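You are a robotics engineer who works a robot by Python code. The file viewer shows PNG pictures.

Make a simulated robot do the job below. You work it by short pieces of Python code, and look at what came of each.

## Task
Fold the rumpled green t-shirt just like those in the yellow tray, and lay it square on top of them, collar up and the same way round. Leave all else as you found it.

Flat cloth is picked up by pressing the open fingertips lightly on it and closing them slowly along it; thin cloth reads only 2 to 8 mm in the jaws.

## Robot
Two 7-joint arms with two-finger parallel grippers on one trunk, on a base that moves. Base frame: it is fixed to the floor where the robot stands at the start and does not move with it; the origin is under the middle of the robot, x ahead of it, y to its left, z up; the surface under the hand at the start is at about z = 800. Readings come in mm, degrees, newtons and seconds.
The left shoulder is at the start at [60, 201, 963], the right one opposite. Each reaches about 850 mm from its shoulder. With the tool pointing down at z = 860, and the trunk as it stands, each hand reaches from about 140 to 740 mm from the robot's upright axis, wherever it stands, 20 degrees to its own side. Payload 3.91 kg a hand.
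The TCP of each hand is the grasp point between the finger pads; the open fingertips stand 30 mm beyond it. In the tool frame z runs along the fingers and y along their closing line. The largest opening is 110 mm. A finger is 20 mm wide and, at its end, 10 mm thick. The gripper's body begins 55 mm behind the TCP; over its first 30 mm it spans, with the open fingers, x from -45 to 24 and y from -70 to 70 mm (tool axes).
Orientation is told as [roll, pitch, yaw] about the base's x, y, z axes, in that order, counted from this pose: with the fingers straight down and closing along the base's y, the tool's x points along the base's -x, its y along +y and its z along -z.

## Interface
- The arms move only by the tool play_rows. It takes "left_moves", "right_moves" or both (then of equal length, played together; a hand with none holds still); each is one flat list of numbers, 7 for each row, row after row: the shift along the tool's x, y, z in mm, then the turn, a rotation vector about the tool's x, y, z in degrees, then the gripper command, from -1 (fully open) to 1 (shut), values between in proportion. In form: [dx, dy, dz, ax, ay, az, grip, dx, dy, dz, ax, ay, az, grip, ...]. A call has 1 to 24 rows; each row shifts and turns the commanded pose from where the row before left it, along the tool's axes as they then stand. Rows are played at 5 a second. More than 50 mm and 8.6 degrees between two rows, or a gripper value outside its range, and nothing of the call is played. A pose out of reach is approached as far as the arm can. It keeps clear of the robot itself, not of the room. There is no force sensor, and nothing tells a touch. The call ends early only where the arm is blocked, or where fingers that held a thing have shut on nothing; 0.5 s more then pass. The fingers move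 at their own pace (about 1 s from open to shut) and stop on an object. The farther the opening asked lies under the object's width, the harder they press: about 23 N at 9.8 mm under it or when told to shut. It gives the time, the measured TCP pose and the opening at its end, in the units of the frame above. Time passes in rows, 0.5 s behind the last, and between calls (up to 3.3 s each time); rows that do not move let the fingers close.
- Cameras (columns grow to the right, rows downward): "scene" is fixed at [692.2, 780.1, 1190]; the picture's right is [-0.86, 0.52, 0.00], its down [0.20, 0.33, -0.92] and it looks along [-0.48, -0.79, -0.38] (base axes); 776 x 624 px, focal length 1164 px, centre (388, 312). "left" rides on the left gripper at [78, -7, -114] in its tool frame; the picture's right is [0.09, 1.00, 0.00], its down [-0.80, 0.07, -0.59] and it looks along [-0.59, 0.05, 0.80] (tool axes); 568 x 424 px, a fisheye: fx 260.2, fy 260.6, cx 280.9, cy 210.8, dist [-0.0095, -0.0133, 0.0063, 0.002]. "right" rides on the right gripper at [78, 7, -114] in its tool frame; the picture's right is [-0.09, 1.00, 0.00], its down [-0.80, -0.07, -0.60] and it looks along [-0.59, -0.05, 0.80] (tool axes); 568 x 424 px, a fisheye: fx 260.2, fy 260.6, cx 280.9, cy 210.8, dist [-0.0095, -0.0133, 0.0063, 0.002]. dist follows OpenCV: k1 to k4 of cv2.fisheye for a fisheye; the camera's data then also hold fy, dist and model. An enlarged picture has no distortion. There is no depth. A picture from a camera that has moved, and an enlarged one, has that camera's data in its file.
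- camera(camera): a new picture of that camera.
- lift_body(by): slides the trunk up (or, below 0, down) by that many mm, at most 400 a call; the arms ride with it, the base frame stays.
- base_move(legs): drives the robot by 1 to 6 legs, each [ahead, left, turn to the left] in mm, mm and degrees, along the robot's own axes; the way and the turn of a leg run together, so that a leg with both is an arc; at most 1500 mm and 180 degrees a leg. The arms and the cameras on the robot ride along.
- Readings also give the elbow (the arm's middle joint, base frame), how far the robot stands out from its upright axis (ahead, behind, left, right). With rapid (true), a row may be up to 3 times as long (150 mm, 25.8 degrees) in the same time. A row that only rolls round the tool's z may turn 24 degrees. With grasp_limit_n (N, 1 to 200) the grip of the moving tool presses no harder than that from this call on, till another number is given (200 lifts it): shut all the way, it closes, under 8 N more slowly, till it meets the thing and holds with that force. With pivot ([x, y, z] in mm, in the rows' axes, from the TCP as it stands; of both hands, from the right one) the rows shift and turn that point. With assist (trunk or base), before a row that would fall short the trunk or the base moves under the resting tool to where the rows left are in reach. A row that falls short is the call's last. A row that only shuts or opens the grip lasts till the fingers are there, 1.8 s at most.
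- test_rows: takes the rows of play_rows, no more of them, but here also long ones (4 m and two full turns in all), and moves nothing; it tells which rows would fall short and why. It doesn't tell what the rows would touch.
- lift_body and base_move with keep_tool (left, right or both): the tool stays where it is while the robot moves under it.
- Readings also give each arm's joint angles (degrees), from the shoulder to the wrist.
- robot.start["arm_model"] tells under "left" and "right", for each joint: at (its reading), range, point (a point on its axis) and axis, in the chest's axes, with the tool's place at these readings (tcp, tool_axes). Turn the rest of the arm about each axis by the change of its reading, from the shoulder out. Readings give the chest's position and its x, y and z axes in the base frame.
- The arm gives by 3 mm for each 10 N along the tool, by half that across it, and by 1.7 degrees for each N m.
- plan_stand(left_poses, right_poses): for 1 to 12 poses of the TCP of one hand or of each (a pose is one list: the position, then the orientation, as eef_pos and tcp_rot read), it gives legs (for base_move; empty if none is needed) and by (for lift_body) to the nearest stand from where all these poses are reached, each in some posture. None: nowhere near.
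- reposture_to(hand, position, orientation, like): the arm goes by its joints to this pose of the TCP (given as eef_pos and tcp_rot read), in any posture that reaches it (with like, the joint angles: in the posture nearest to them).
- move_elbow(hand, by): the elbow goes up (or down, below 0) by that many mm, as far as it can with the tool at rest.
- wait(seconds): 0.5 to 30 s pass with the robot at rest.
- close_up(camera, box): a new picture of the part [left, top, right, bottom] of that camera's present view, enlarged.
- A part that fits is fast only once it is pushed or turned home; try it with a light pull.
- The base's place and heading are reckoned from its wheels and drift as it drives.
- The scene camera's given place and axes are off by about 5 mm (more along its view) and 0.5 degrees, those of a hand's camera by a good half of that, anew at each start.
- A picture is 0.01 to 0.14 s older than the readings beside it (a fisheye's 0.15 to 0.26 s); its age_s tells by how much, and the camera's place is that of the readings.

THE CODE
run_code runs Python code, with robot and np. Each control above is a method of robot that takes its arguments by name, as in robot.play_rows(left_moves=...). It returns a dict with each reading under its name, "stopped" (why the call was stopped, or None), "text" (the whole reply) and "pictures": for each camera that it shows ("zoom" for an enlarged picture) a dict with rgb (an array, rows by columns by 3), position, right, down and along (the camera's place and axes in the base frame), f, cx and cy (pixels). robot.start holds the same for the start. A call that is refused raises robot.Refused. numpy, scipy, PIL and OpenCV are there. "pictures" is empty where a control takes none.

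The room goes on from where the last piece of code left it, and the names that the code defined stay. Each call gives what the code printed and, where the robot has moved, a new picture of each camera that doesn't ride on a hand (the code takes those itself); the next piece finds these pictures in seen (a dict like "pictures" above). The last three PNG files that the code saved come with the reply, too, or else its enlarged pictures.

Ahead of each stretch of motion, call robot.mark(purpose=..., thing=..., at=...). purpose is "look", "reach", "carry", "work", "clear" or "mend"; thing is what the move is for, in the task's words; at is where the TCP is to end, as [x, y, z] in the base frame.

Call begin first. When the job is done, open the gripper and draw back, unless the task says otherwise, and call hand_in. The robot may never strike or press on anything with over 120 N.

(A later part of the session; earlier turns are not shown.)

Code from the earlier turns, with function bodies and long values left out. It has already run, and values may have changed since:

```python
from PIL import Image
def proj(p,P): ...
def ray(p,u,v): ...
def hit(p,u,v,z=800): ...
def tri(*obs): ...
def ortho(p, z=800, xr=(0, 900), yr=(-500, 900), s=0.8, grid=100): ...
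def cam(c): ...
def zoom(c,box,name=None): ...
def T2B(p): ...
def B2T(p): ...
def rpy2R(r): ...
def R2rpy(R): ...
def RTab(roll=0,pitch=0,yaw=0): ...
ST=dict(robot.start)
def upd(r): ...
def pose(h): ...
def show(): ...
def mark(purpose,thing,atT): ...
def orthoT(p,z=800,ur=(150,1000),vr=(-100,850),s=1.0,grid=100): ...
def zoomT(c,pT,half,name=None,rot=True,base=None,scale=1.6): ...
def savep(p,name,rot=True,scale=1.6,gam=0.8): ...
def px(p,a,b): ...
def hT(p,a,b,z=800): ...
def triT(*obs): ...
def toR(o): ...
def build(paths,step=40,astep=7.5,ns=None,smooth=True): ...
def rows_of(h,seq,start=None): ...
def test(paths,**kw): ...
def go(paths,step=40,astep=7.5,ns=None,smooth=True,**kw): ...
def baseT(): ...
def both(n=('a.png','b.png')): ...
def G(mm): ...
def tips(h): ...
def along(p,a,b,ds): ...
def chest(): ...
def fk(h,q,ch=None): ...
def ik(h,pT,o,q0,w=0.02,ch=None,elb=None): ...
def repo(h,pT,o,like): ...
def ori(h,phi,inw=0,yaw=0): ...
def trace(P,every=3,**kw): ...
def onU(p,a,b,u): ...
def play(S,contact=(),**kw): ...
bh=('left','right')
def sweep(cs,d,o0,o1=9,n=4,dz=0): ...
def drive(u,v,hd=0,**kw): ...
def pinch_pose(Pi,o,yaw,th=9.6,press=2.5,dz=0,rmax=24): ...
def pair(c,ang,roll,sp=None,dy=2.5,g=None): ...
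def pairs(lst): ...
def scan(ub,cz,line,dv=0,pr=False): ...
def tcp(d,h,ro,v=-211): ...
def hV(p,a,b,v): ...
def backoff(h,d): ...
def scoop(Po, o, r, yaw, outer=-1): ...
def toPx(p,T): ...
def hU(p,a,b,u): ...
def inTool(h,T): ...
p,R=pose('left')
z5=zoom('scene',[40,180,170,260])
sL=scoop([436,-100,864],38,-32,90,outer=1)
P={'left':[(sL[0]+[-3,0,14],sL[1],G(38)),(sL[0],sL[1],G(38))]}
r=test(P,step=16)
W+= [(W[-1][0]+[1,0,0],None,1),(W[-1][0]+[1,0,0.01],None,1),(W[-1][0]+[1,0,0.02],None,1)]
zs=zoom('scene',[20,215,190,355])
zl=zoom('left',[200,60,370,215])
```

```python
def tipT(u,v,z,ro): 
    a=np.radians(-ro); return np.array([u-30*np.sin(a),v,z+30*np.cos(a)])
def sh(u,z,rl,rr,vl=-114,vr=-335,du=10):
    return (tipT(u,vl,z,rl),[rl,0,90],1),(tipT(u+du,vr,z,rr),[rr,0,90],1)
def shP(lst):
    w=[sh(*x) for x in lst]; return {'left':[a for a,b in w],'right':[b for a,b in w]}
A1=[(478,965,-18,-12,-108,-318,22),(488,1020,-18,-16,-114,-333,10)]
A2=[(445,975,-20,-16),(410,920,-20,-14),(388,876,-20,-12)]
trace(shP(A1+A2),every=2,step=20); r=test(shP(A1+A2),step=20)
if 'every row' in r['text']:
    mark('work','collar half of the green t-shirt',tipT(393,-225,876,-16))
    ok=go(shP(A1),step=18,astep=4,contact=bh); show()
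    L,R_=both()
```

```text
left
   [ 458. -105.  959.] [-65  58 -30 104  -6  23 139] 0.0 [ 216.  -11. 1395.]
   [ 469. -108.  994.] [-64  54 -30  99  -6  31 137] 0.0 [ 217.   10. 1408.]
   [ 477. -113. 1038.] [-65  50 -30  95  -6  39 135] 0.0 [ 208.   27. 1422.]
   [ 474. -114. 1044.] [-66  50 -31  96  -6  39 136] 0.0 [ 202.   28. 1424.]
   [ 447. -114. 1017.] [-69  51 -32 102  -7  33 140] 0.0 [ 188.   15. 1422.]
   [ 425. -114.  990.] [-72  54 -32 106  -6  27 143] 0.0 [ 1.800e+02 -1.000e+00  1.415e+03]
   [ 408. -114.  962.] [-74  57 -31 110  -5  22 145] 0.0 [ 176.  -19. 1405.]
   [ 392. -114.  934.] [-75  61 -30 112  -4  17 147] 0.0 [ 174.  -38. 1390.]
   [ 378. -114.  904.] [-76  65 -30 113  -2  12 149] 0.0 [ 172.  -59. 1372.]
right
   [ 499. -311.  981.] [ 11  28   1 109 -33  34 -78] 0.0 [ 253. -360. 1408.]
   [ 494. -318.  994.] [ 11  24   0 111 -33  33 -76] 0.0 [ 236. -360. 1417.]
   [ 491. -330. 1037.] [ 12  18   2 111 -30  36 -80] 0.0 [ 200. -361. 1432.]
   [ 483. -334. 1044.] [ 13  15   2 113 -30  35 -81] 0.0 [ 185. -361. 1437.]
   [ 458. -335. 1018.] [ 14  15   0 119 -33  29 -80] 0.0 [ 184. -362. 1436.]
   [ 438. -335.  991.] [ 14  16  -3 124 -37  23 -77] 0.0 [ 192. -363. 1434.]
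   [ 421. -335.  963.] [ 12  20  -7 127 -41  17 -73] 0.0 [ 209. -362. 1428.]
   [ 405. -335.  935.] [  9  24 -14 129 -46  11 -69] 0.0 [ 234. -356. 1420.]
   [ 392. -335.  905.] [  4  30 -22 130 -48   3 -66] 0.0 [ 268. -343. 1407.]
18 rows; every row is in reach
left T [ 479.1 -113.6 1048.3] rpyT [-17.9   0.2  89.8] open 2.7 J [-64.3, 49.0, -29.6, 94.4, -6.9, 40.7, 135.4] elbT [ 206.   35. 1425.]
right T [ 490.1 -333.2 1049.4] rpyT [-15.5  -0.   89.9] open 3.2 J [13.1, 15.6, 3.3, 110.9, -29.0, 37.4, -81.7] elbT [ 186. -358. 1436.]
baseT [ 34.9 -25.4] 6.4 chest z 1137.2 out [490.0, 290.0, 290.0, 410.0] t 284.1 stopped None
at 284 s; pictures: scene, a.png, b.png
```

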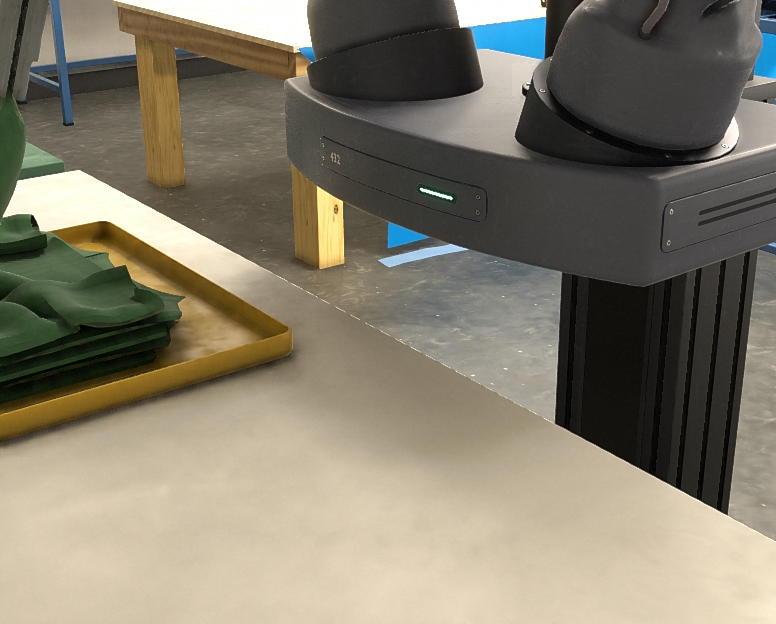

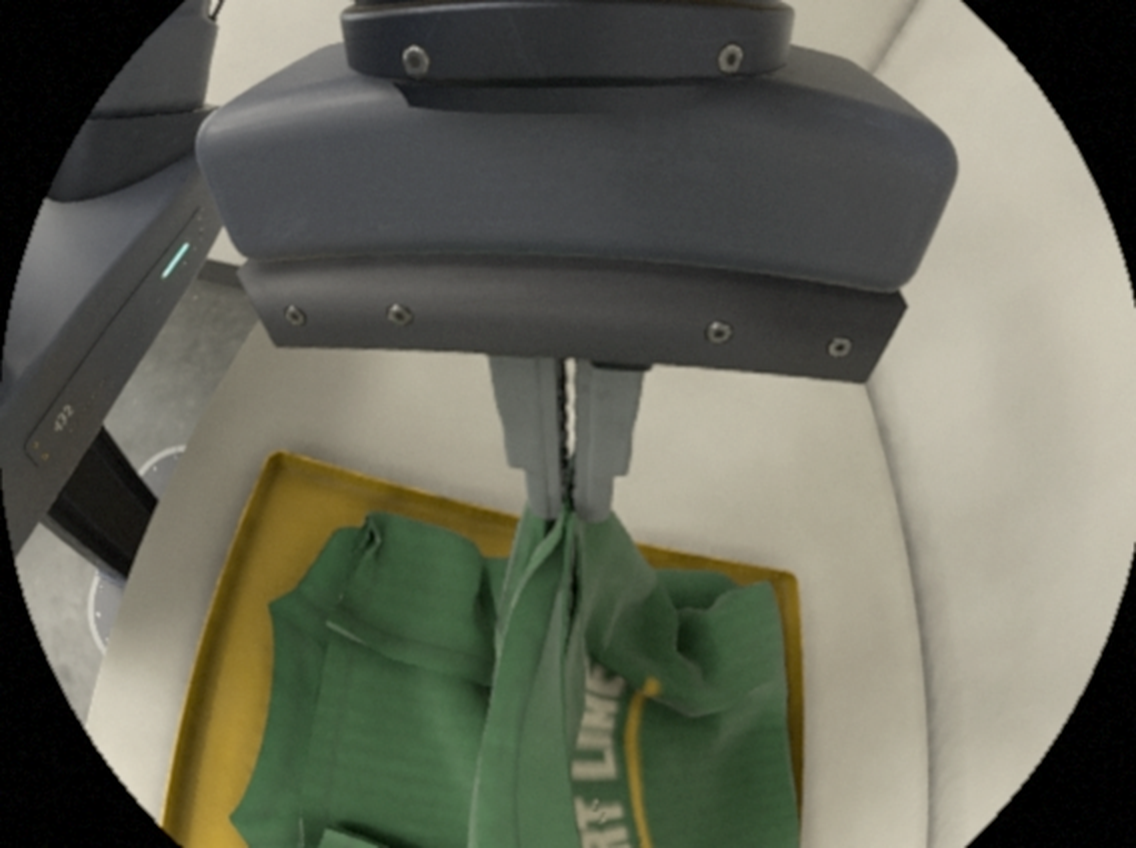

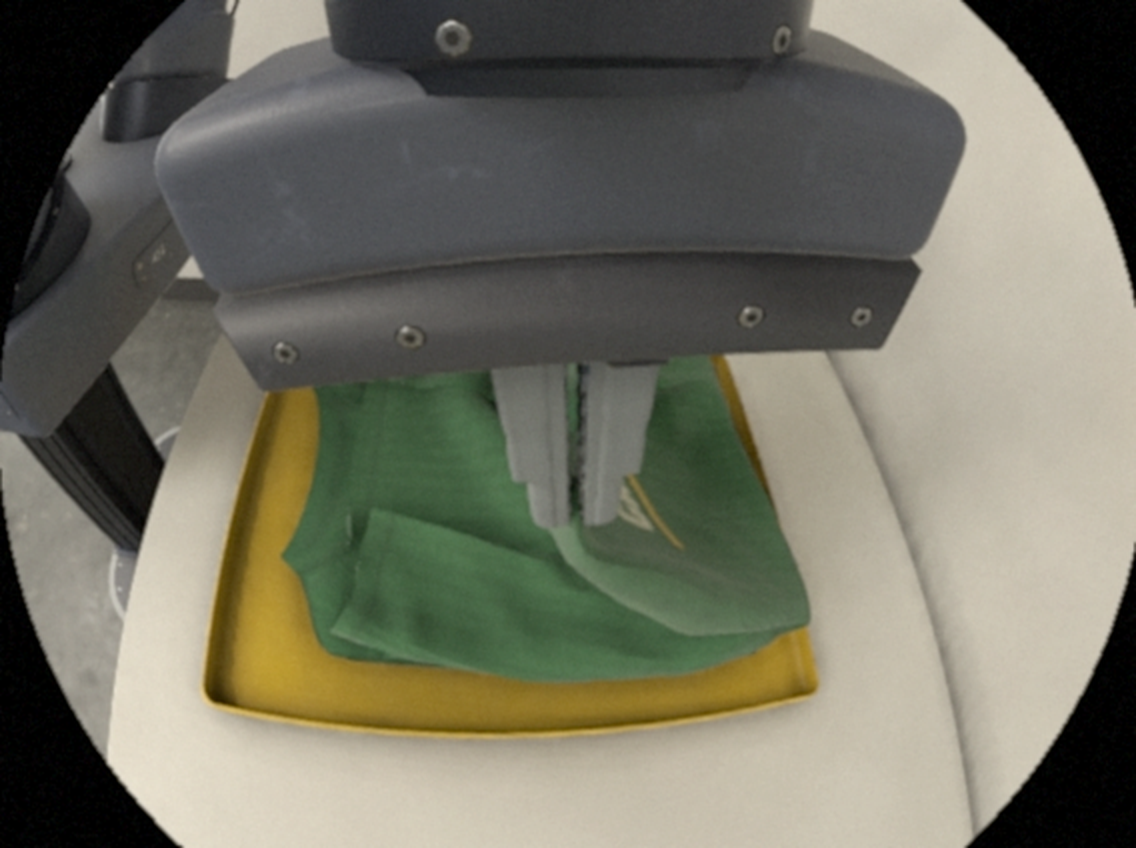

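```python
L=cam('left');R_=cam('right')
zl=zoom('left',[155,10,335,190]); savep(zl,'a.png',True,2.0,0.6)
zl2=zoom('left',[270,10,450,190]); savep(zl2,'b.png',True,2.0,0.6)
a=orthoT(L,855,(330,800),(-410,-10),1.7,50); b=orthoT(R_,855,(330,800),(-410,-10),1.7,50)
im=Image.new('RGB',(a.width*2,a.height)); im.paste(a,(0,0)); im.paste(b,(a.width,0)); im.save('c.png')
```

```text
at 284 s; pictures: a.png, b.png, c.png
```

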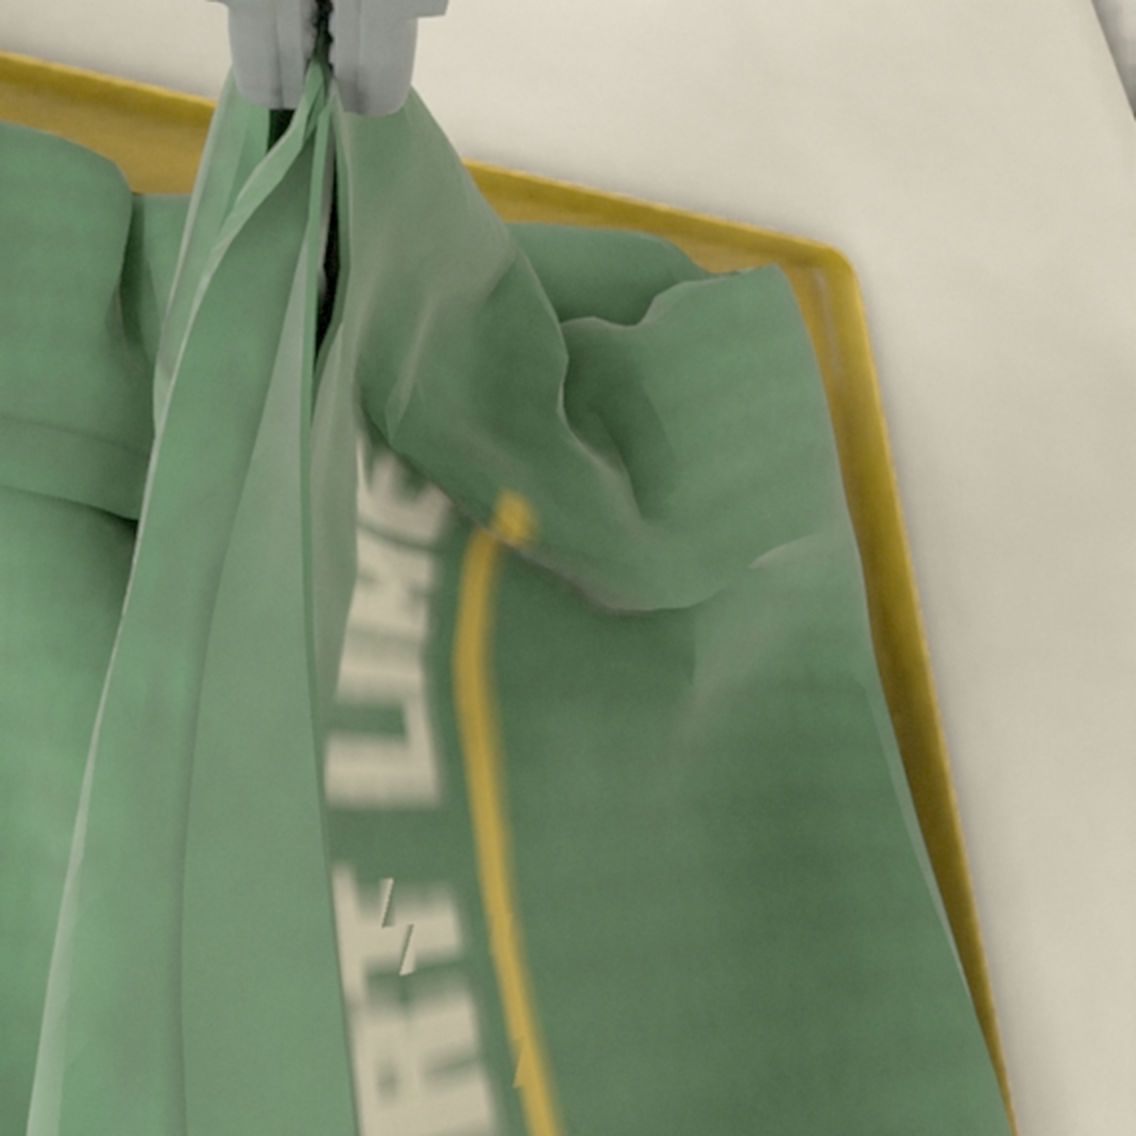

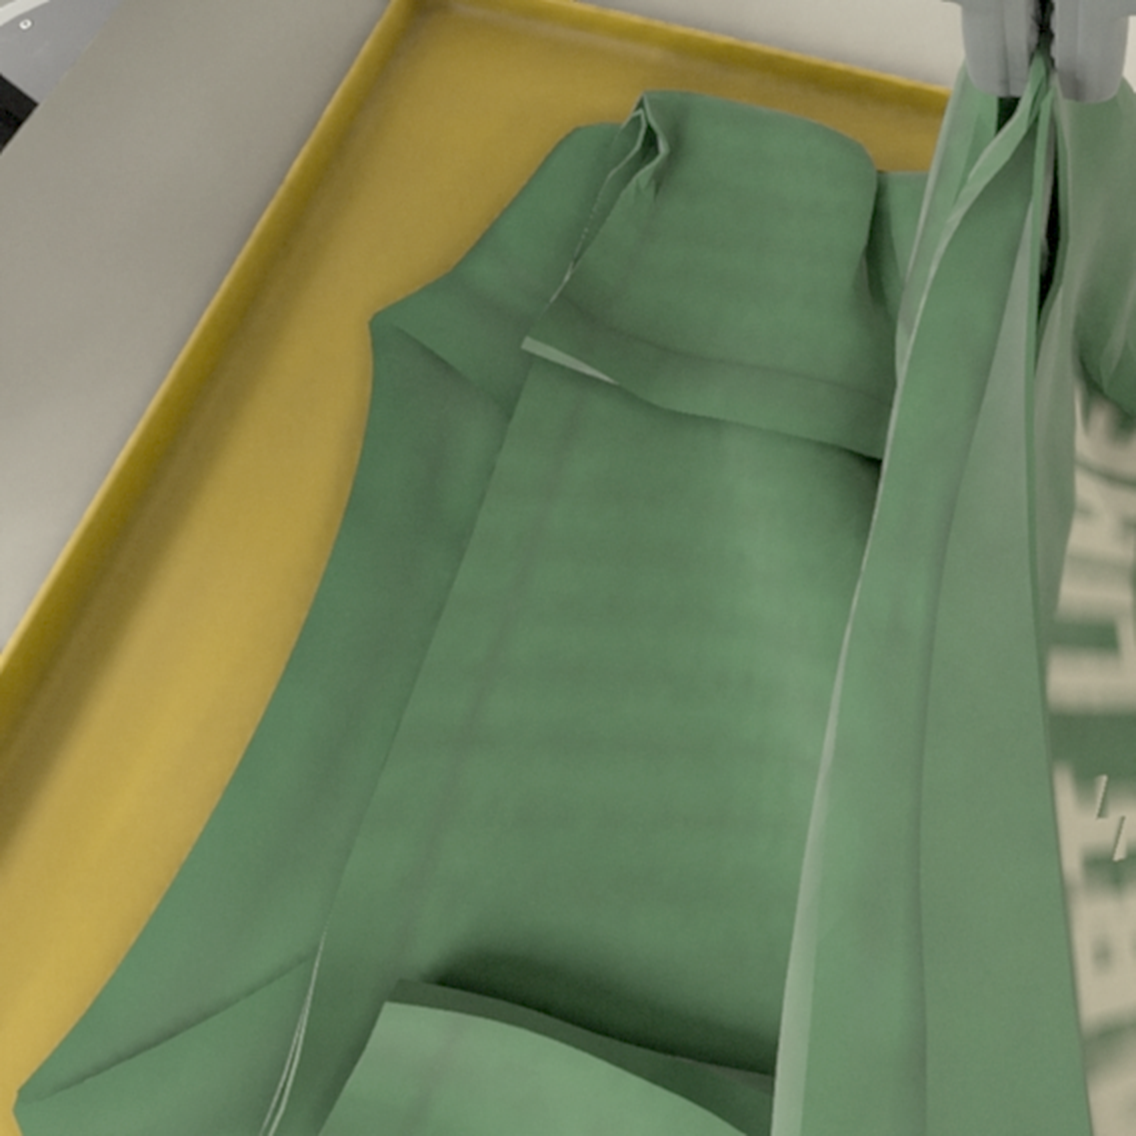

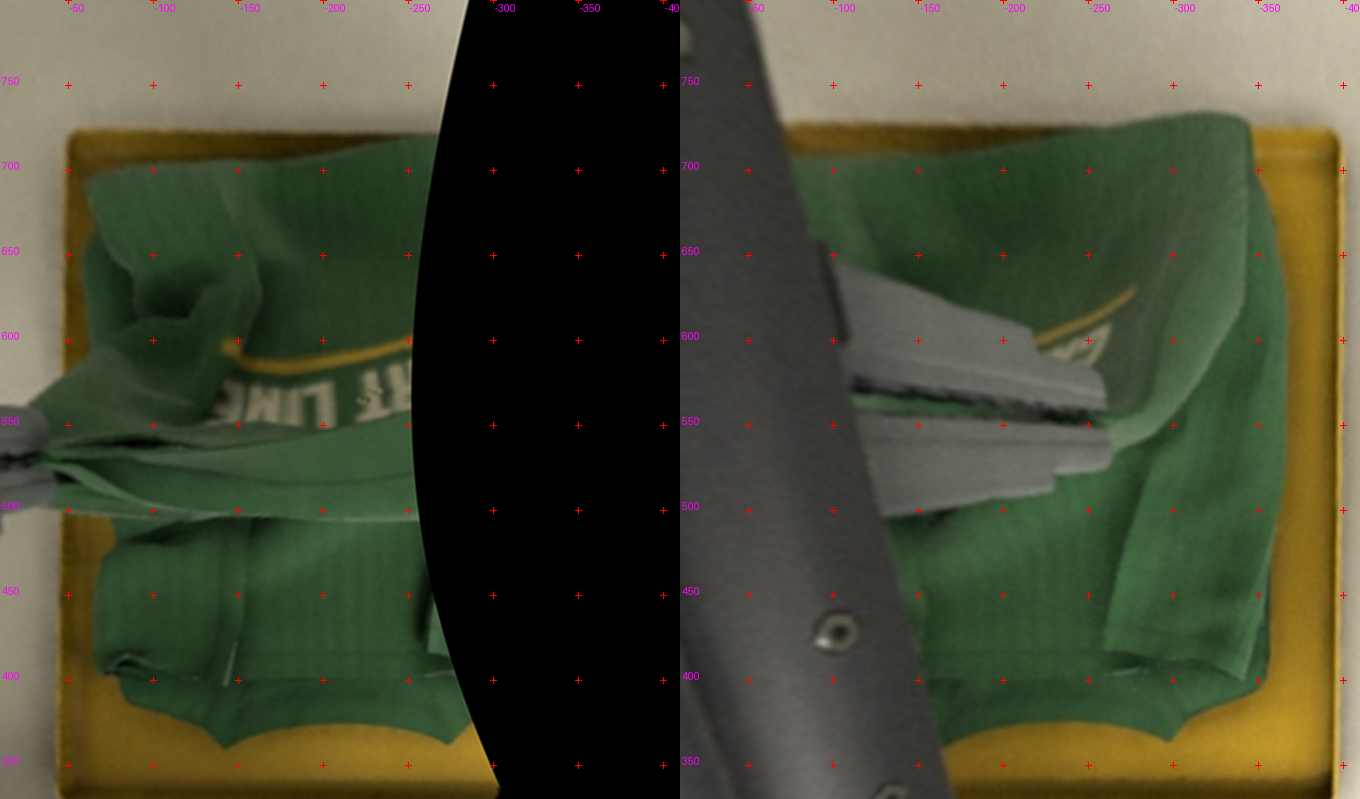

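```python
A2=[(448,990,-20,-16,-113,-335),(412,932,-20,-14,-113,-336),(386,882,-20,-12,-113,-336)]
P=shP(A2); trace(P,every=3,step=16); r=test(P,step=16)
if 'every row' in r['text']:
    ok=go(P,step=[16,16,12],astep=4,contact=bh); show()
    L,R_=both()
```

```text
left
   [ 447. -113. 1027.] [-69  50 -31 102  -7  34 140] 0.0 [ 187.   21. 1426.]
   [ 422. -113.  997.] [-72  52 -32 107  -7  28 144] 0.0 [ 176.    4. 1419.]
   [ 402. -113.  960.] [-74  57 -31 110  -6  21 146] 0.0 [ 173.  -19. 1405.]
   [ 382. -113.  923.] [-76  62 -30 113  -4  15 149] 0.0 [ 171.  -45. 1385.]
   [ 376. -113.  910.] [-76  64 -30 114  -3  13 150] 0.0 [ 169.  -54. 1377.]
right
   [ 459. -335. 1027.] [ 14  14   2 118 -32  31 -80] 0.0 [ 177. -362. 1438.]
   [ 435. -336.  998.] [ 15  15  -1 124 -36  25 -78] 0.0 [ 184. -363. 1436.]
   [ 415. -336.  961.] [ 13  19  -7 128 -42  17 -73] 0.0 [ 207. -364. 1428.]
   [ 396. -336.  924.] [  8  26 -16 130 -48   9 -67] 0.0 [ 243. -354. 1416.]
   [ 390. -336.  911.] [  6  28 -21 131 -49   5 -66] 0.0 [ 258. -347. 1411.]
13 rows; every row is in reach
left T [ 375.4 -113.1  910. ] rpyT [-19.8   0.2  89.7] open 2.7 J [-76.2, 64.0, -29.6, 113.7, -1.9, 12.5, 148.3] elbT [ 169.  -51. 1378.]
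right T [ 389.  -335.9  912.4] rpyT [-11.8  -0.1  89.6] open 3.2 J [6.9, 27.8, -19.4, 130.8, -51.2, 5.8, -63.8] elbT [ 254. -347. 1412.]
baseT [ 34.9 -25.4] 6.4 chest z 1137.3 out [400.0, 290.0, 290.0, 410.0] t 287.6 stopped None
at 288 s; pictures: scene, a.png, b.png
```

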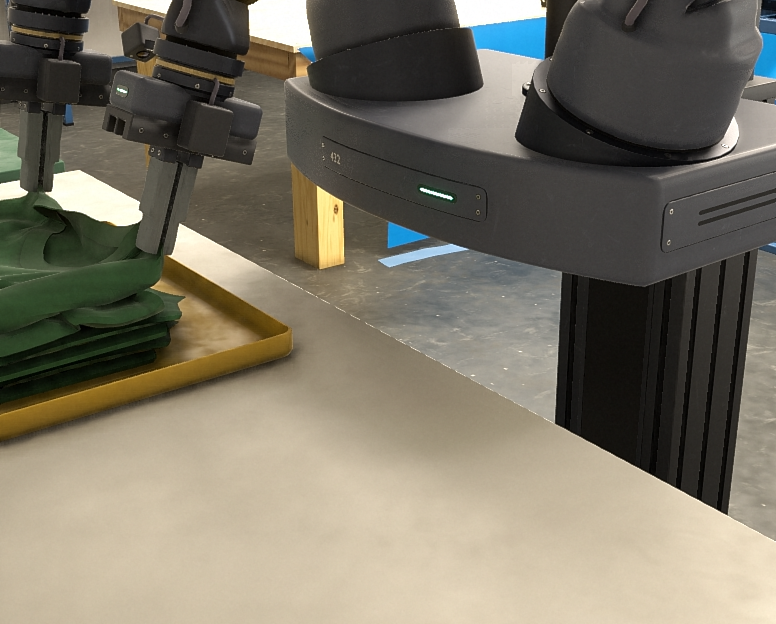

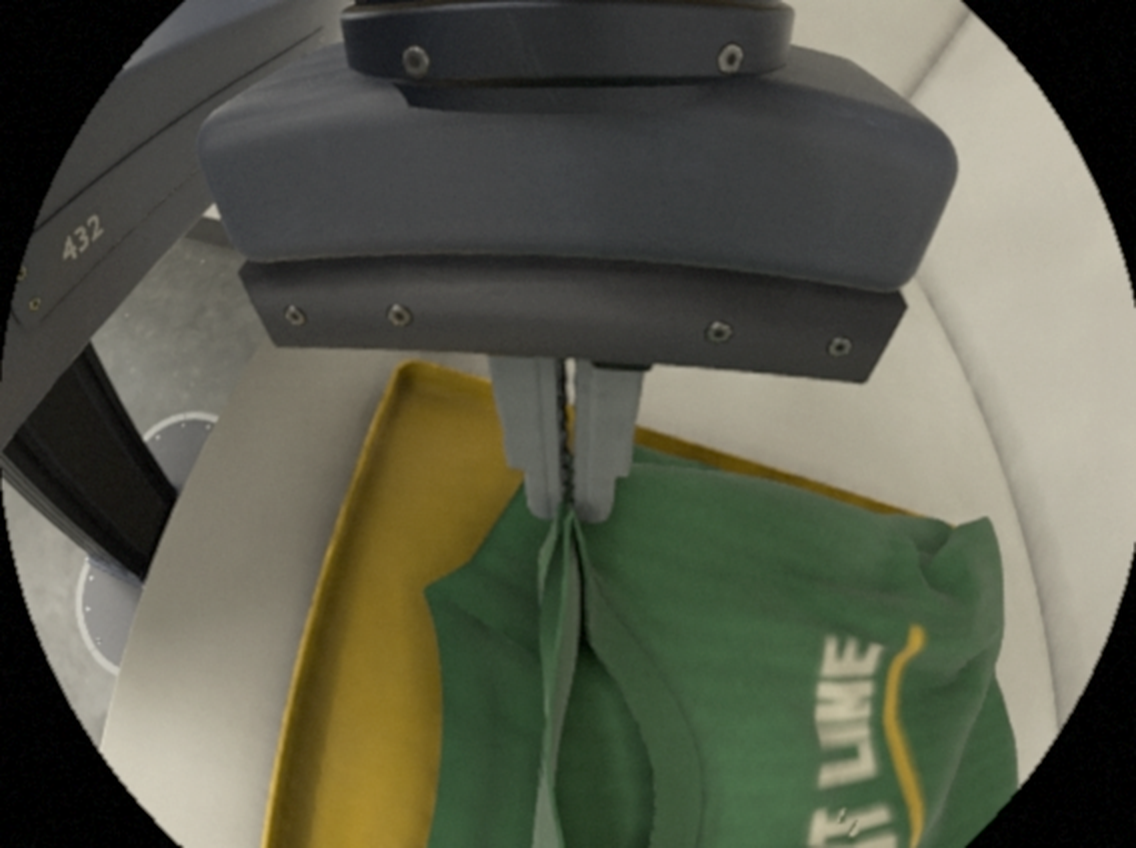

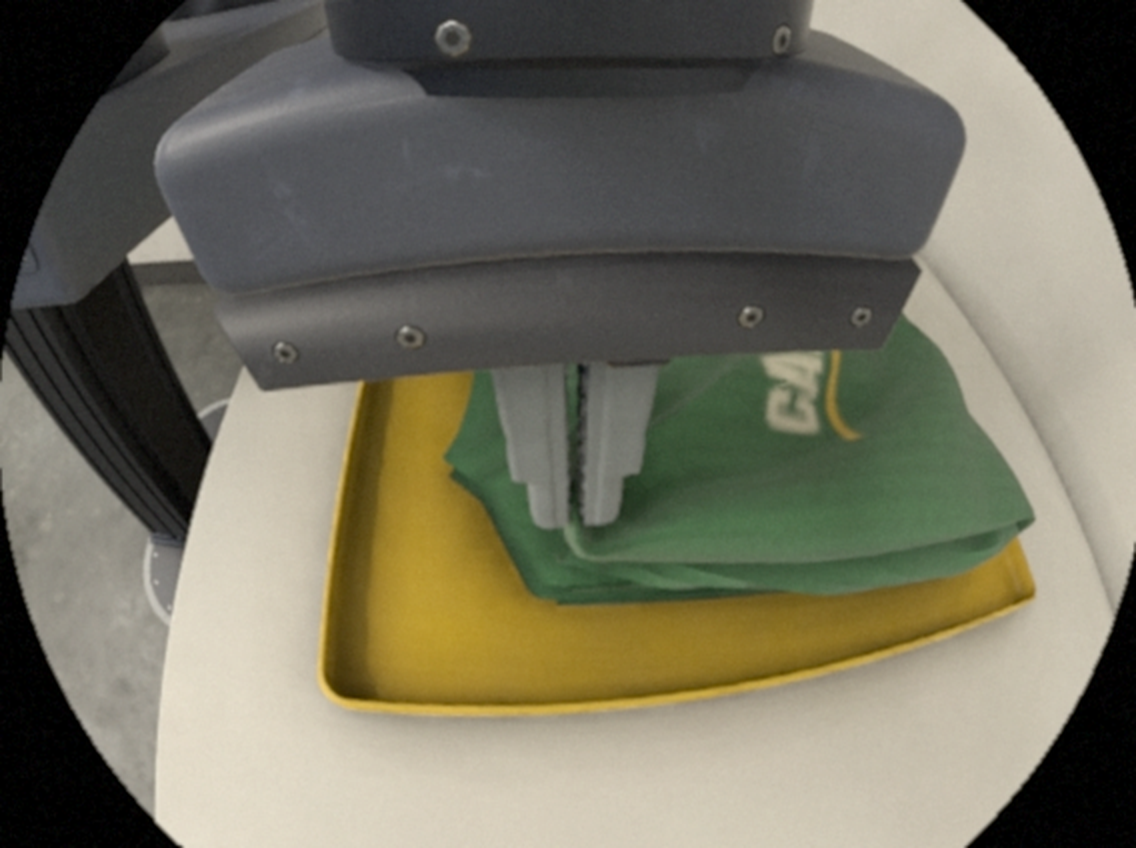

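```python
L=cam('left');R_=cam('right'); savep(L,'d.png',True,2); savep(R_,'d.png',True,2)
zl=zoom('left',[50,0,330,200]); savep(zl,'a.png',True,2.0,0.62)
zr=zoom('right',[45,100,315,280]); savep(zr,'b.png',True,2.0,0.62)
zs=zoom('scene',[0,170,230,400]); savep(zs,'c.png',False,1.5,0.55)
```

```text
at 288 s; pictures: a.png, b.png, c.png
```

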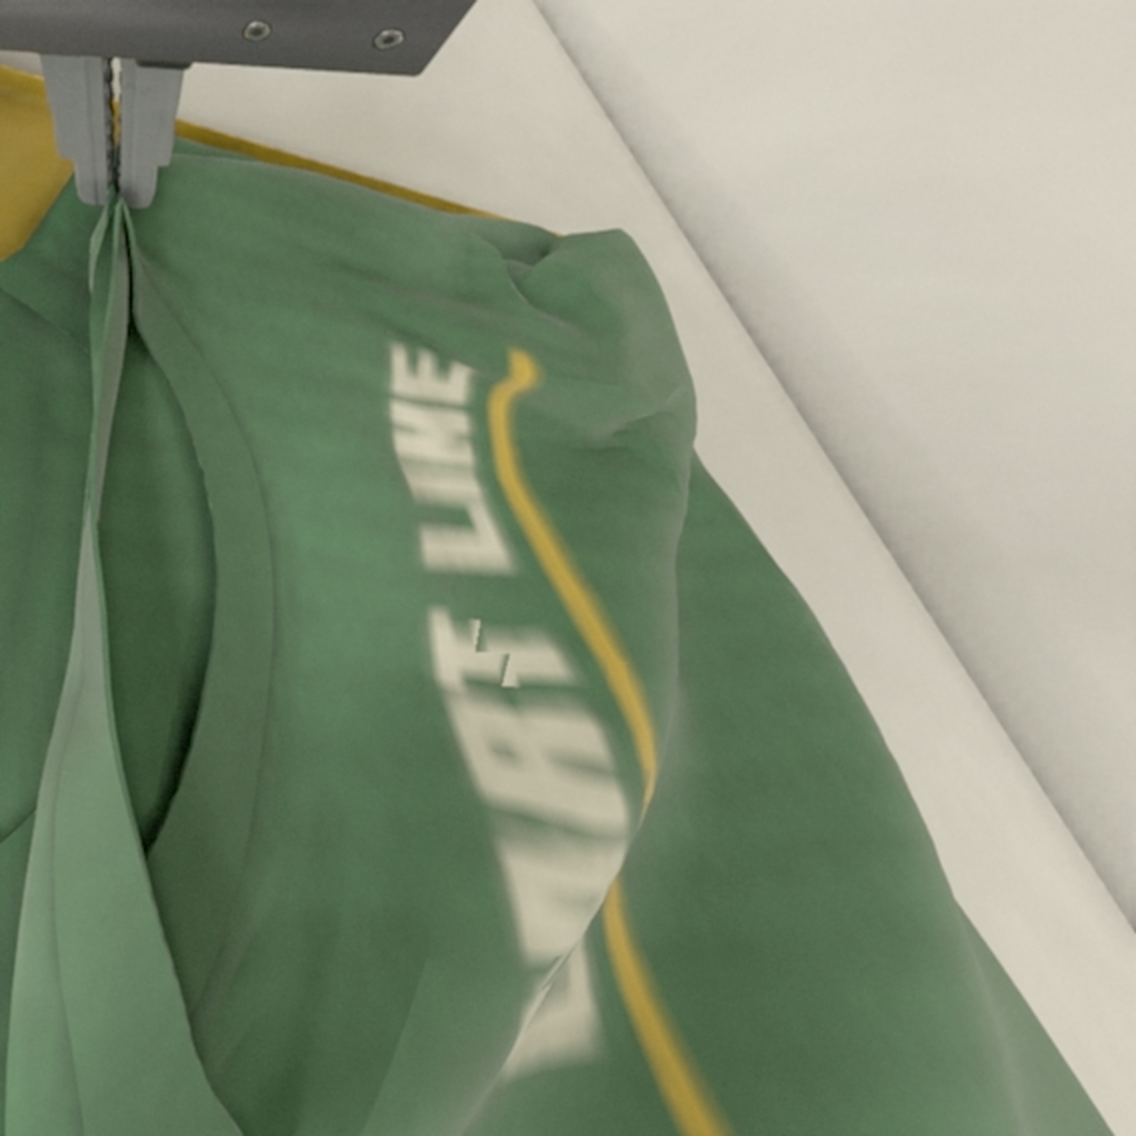

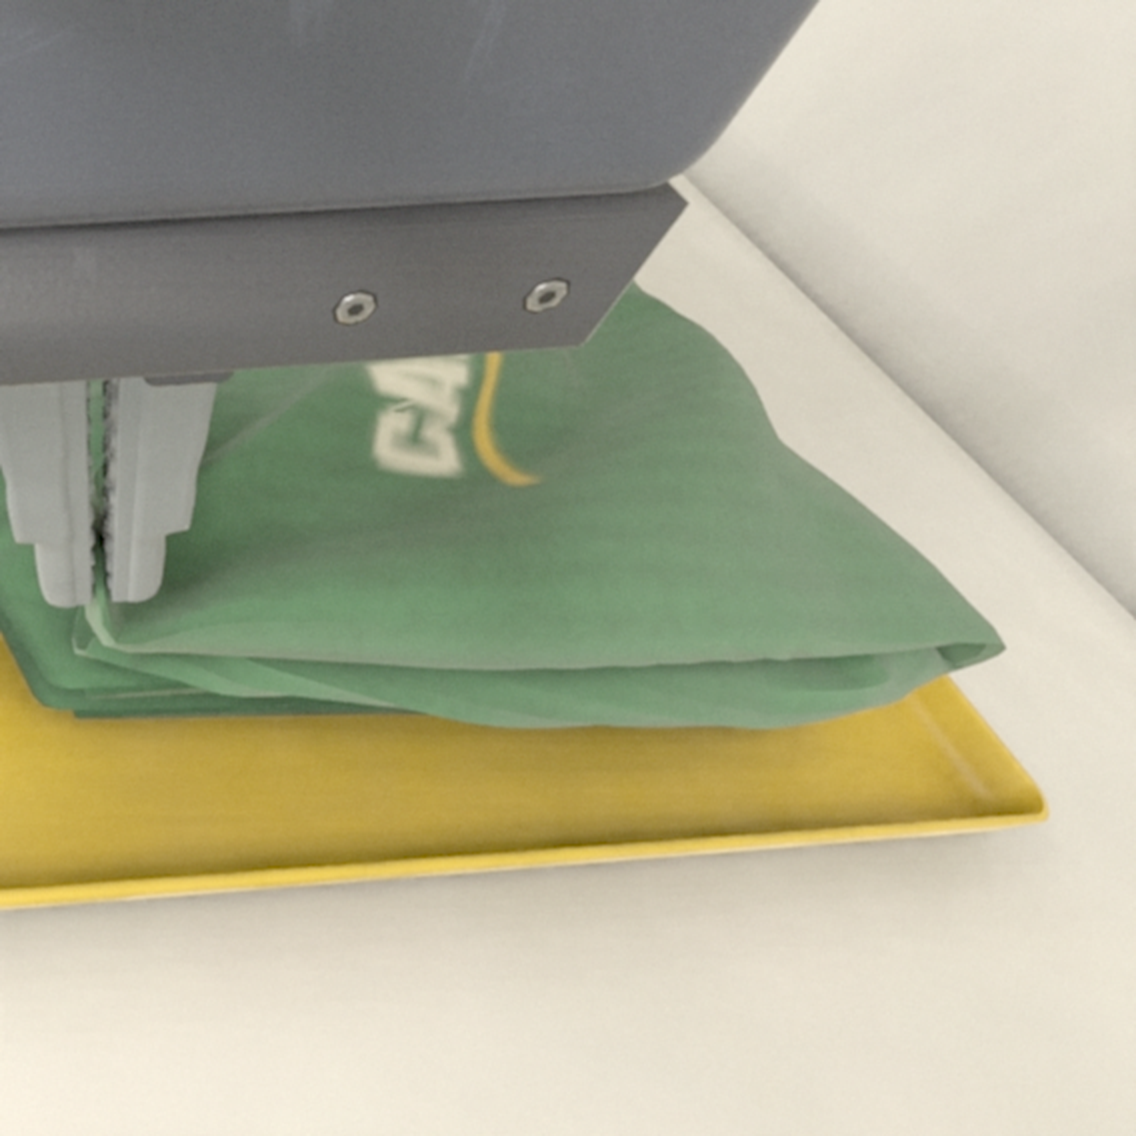

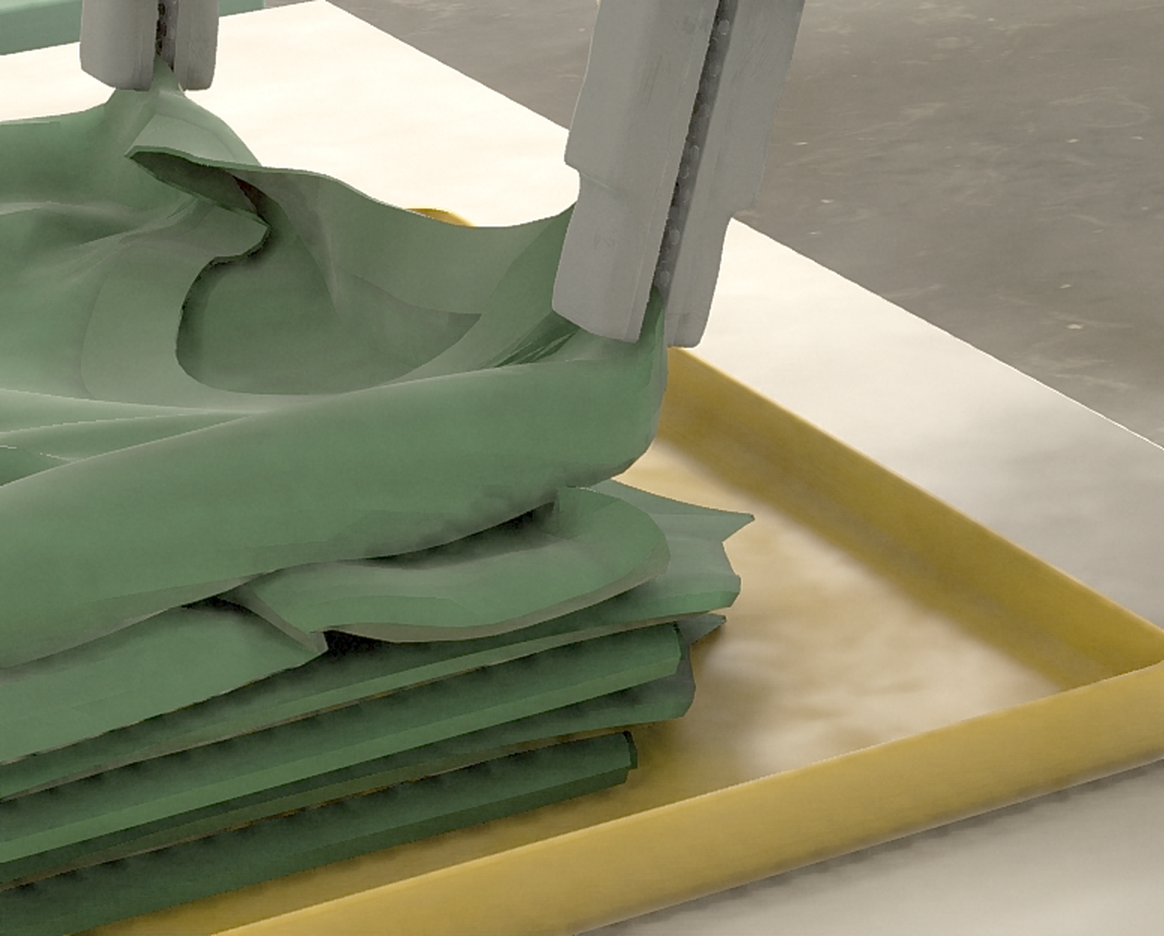

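```python
print('C bottom',triT((zl,603,1057),(zr,462,473)))
print('C mark',triT((zl,548,985),(zr,402,408)))
print('far notch',triT((zl,955,900),(zr,778,438)))
for z in (850,860,870,880):
    print(z,'L corner',hT(zl,622,231,z),'ridge end',hT(zl,695,410,z),'far mid',hT(zl,830,640,z),'R corner',hT(zr,1004,648,z),'line L',hT(zl,518,352,z),'E top',hT(zl,393,345,z),'front neck',hT(zl,215,600,z),'line R',hT(zr,535,481,z))
```

```text
C bottom (array([ 526.5, -289. ,  861.2]), array([1.5, 1.5]))
C mark (array([ 503., -273.,  873.]), array([1.6, 1.6]))
far notch (array([ 665.1, -272.7,  872.5]), array([0.6, 0.6]))
850 L corner [742.4 -39.2 850. ] ridge end [ 715.9 -142.8  850. ] far mid [ 723.2 -224.4  850. ] R corner [ 737.  -346.4  850. ] line L [ 600.1 -131.6  850. ] E top [ 524.2 -139.4  850. ] front neck [ 435.6 -219.4  850. ] line R [ 570.6 -281.1  850. ]
860 L corner [718.8 -48.2 860. ] ridge end [ 693.9 -145.7  860. ] far mid [ 700.7 -222.4  860. ] R corner [ 714.9 -350.3  860. ] line L [ 584.9 -135.1  860. ] E top [ 513.5 -142.5  860. ] front neck [ 430.1 -217.7  860. ] line R [ 558.2 -288.9  860. ]
870 L corner [695.2 -57.1 870. ] ridge end [ 671.9 -148.5  870. ] far mid [ 678.3 -220.4  870. ] R corner [ 692.7 -354.3  870. ] line L [ 569.7 -138.6  870. ] E top [ 502.8 -145.5  870. ] front neck [ 424.6 -216.   870. ] line R [ 545.8 -296.7  870. ]
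880 L corner [671.6 -66.  880. ] ridge end [ 649.8 -151.3  880. ] far mid [ 655.8 -218.4  880. ] R corner [ 670.6 -358.2  880. ] line L [ 554.5 -142.1  880. ] E top [ 492.1 -148.5  880. ] front neck [ 419.2 -214.3  880. ] line R [ 533.4 -304.5  880. ]
at 288 s; pictures: none, as the robot has not moved
```

```python
P=shP([(385,872,-22,-14,-108,-336)])
ok=go(P,step=7,contact=bh)
mark('clear','green t-shirt',[470,-210,1040])
ok=go({h:[(P[h][0][0]+[0,0,2],None,G(22))] for h in bh},ns=[1],contact=bh)
Q={'left':[(backoff('left',32),None,G(30)),([400,-85,1000],[-14,0,90],G(50)),([470,-75,1070],[-8,0,90],G(70))],
   'right':[(backoff('right',32),None,G(30)),([430,-340,1000],[-8,0,90],G(50)),([530,-310,1090],[-4,0,90],G(70))]}
trace(Q,every=2,step=32); r=test(Q,step=32)
if 'every row' in r['text']:
    ok=go(Q,step=[14,32,36],contact=bh); show()
    L,R_=both()
```

```text
left
   [ 369. -103.  957.] [-78  55 -32 116  -3  19 146] 0.0 [ 153.  -18. 1411.]
   [ 400.  -85. 1000.] [-70  47 -30 111  -4  31 138] 0.0 [ 181.   33. 1433.]
   [ 427.  -80. 1031.] [-65  44 -30 105  -4  39 133] 0.0 [ 195.   54. 1438.]
   [ 456.  -77. 1057.] [-60  44 -28  97  -3  48 128] 0.0 [ 210.   66. 1437.]
   [ 470.  -75. 1070.] [-58  44 -28  93  -2  52 126] 0.0 [ 218.   70. 1435.]
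right
   [ 389. -337.  959.] [ 12  18 -10 131 -40  18 -76] 0.0 [ 197. -360. 1433.]
   [ 430. -340. 1000.] [ 12  17  -4 119 -29  34 -83] 0.0 [ 193. -360. 1434.]
   [ 469. -332. 1037.] [  9  18  -1 109 -26  46 -84] 0.0 [ 201. -356. 1433.]
   [ 510. -317. 1072.] [  6  22   1  98 -24  56 -83] 0.0 [ 222. -350. 1428.]
   [ 530. -310. 1090.] [  4  24   1  91 -23  62 -82] 0.0 [ 234. -346. 1424.]
9 rows; every row is in reach
left T [ 470.2  -75.  1069.6] rpyT [-7.9  0.2 89.6] open 69.5 J [-57.8, 43.3, -27.0, 93.4, -3.0, 51.9, 126.5] elbT [ 218.   76. 1436.]
right T [ 529.9 -310.3 1090.4] rpyT [-4.  -0.2 89.9] open 69.9 J [9.7, 23.6, 8.4, 91.7, -26.3, 62.3, -80.5] elbT [ 231. -355. 1421.]
baseT [ 34.9 -25.4] 6.5 chest z 1137.6 out [540.0, 290.0, 300.0, 400.0] t 293.0 stopped None
at 293 s; pictures: scene, a.png, b.png
```

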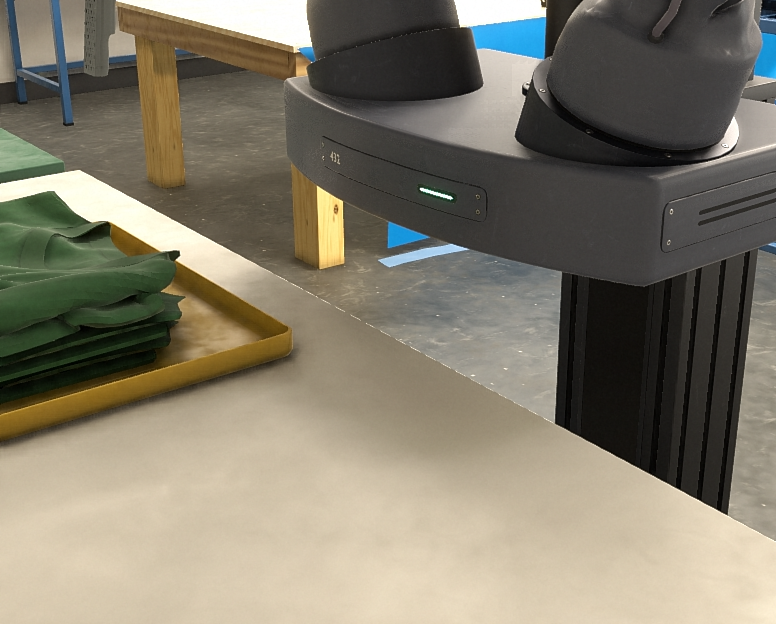

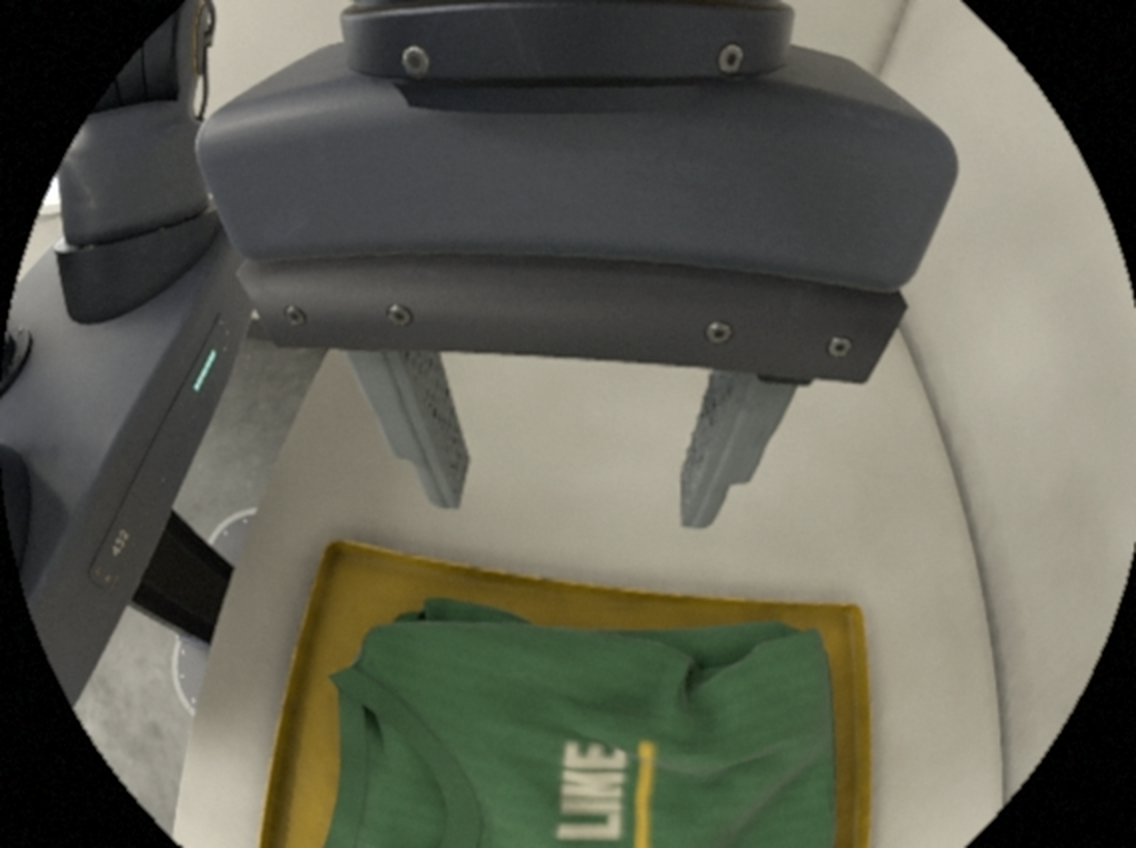

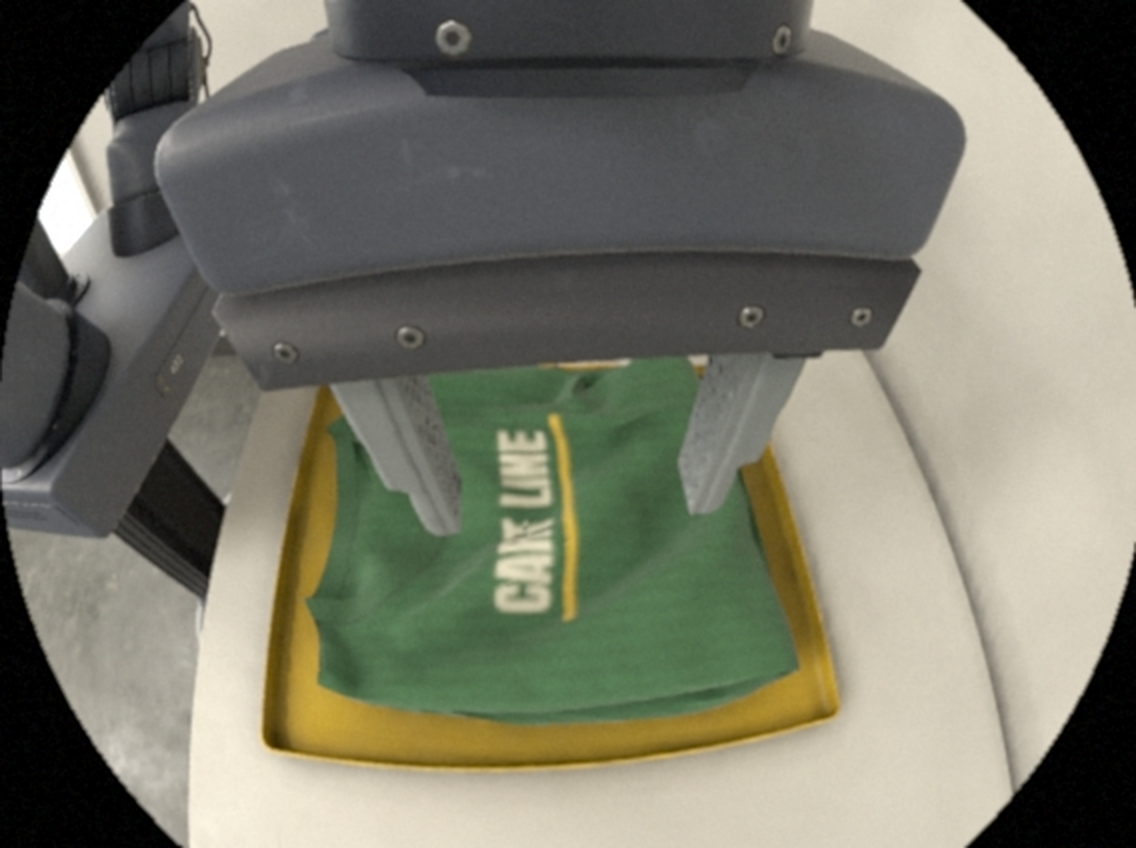

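```python
L=cam('left');R_=cam('right')
zl=zoom('left',[130,0,420,150]); savep(zl,'a.png',True,2.0,0.62)
zr=zoom('right',[150,35,440,255]); savep(zr,'b.png',True,2.0,0.62)
a=orthoT(L,865,(310,780),(-410,-10),1.7,50); b=orthoT(R_,865,(310,780),(-410,-10),1.7,50)
im=Image.new('RGB',(a.width*2,a.height)); im.paste(a,(0,0)); im.paste(b,(a.width,0)); im.save('c.png')
```

```text
at 293 s; pictures: a.png, b.png, c.png
```

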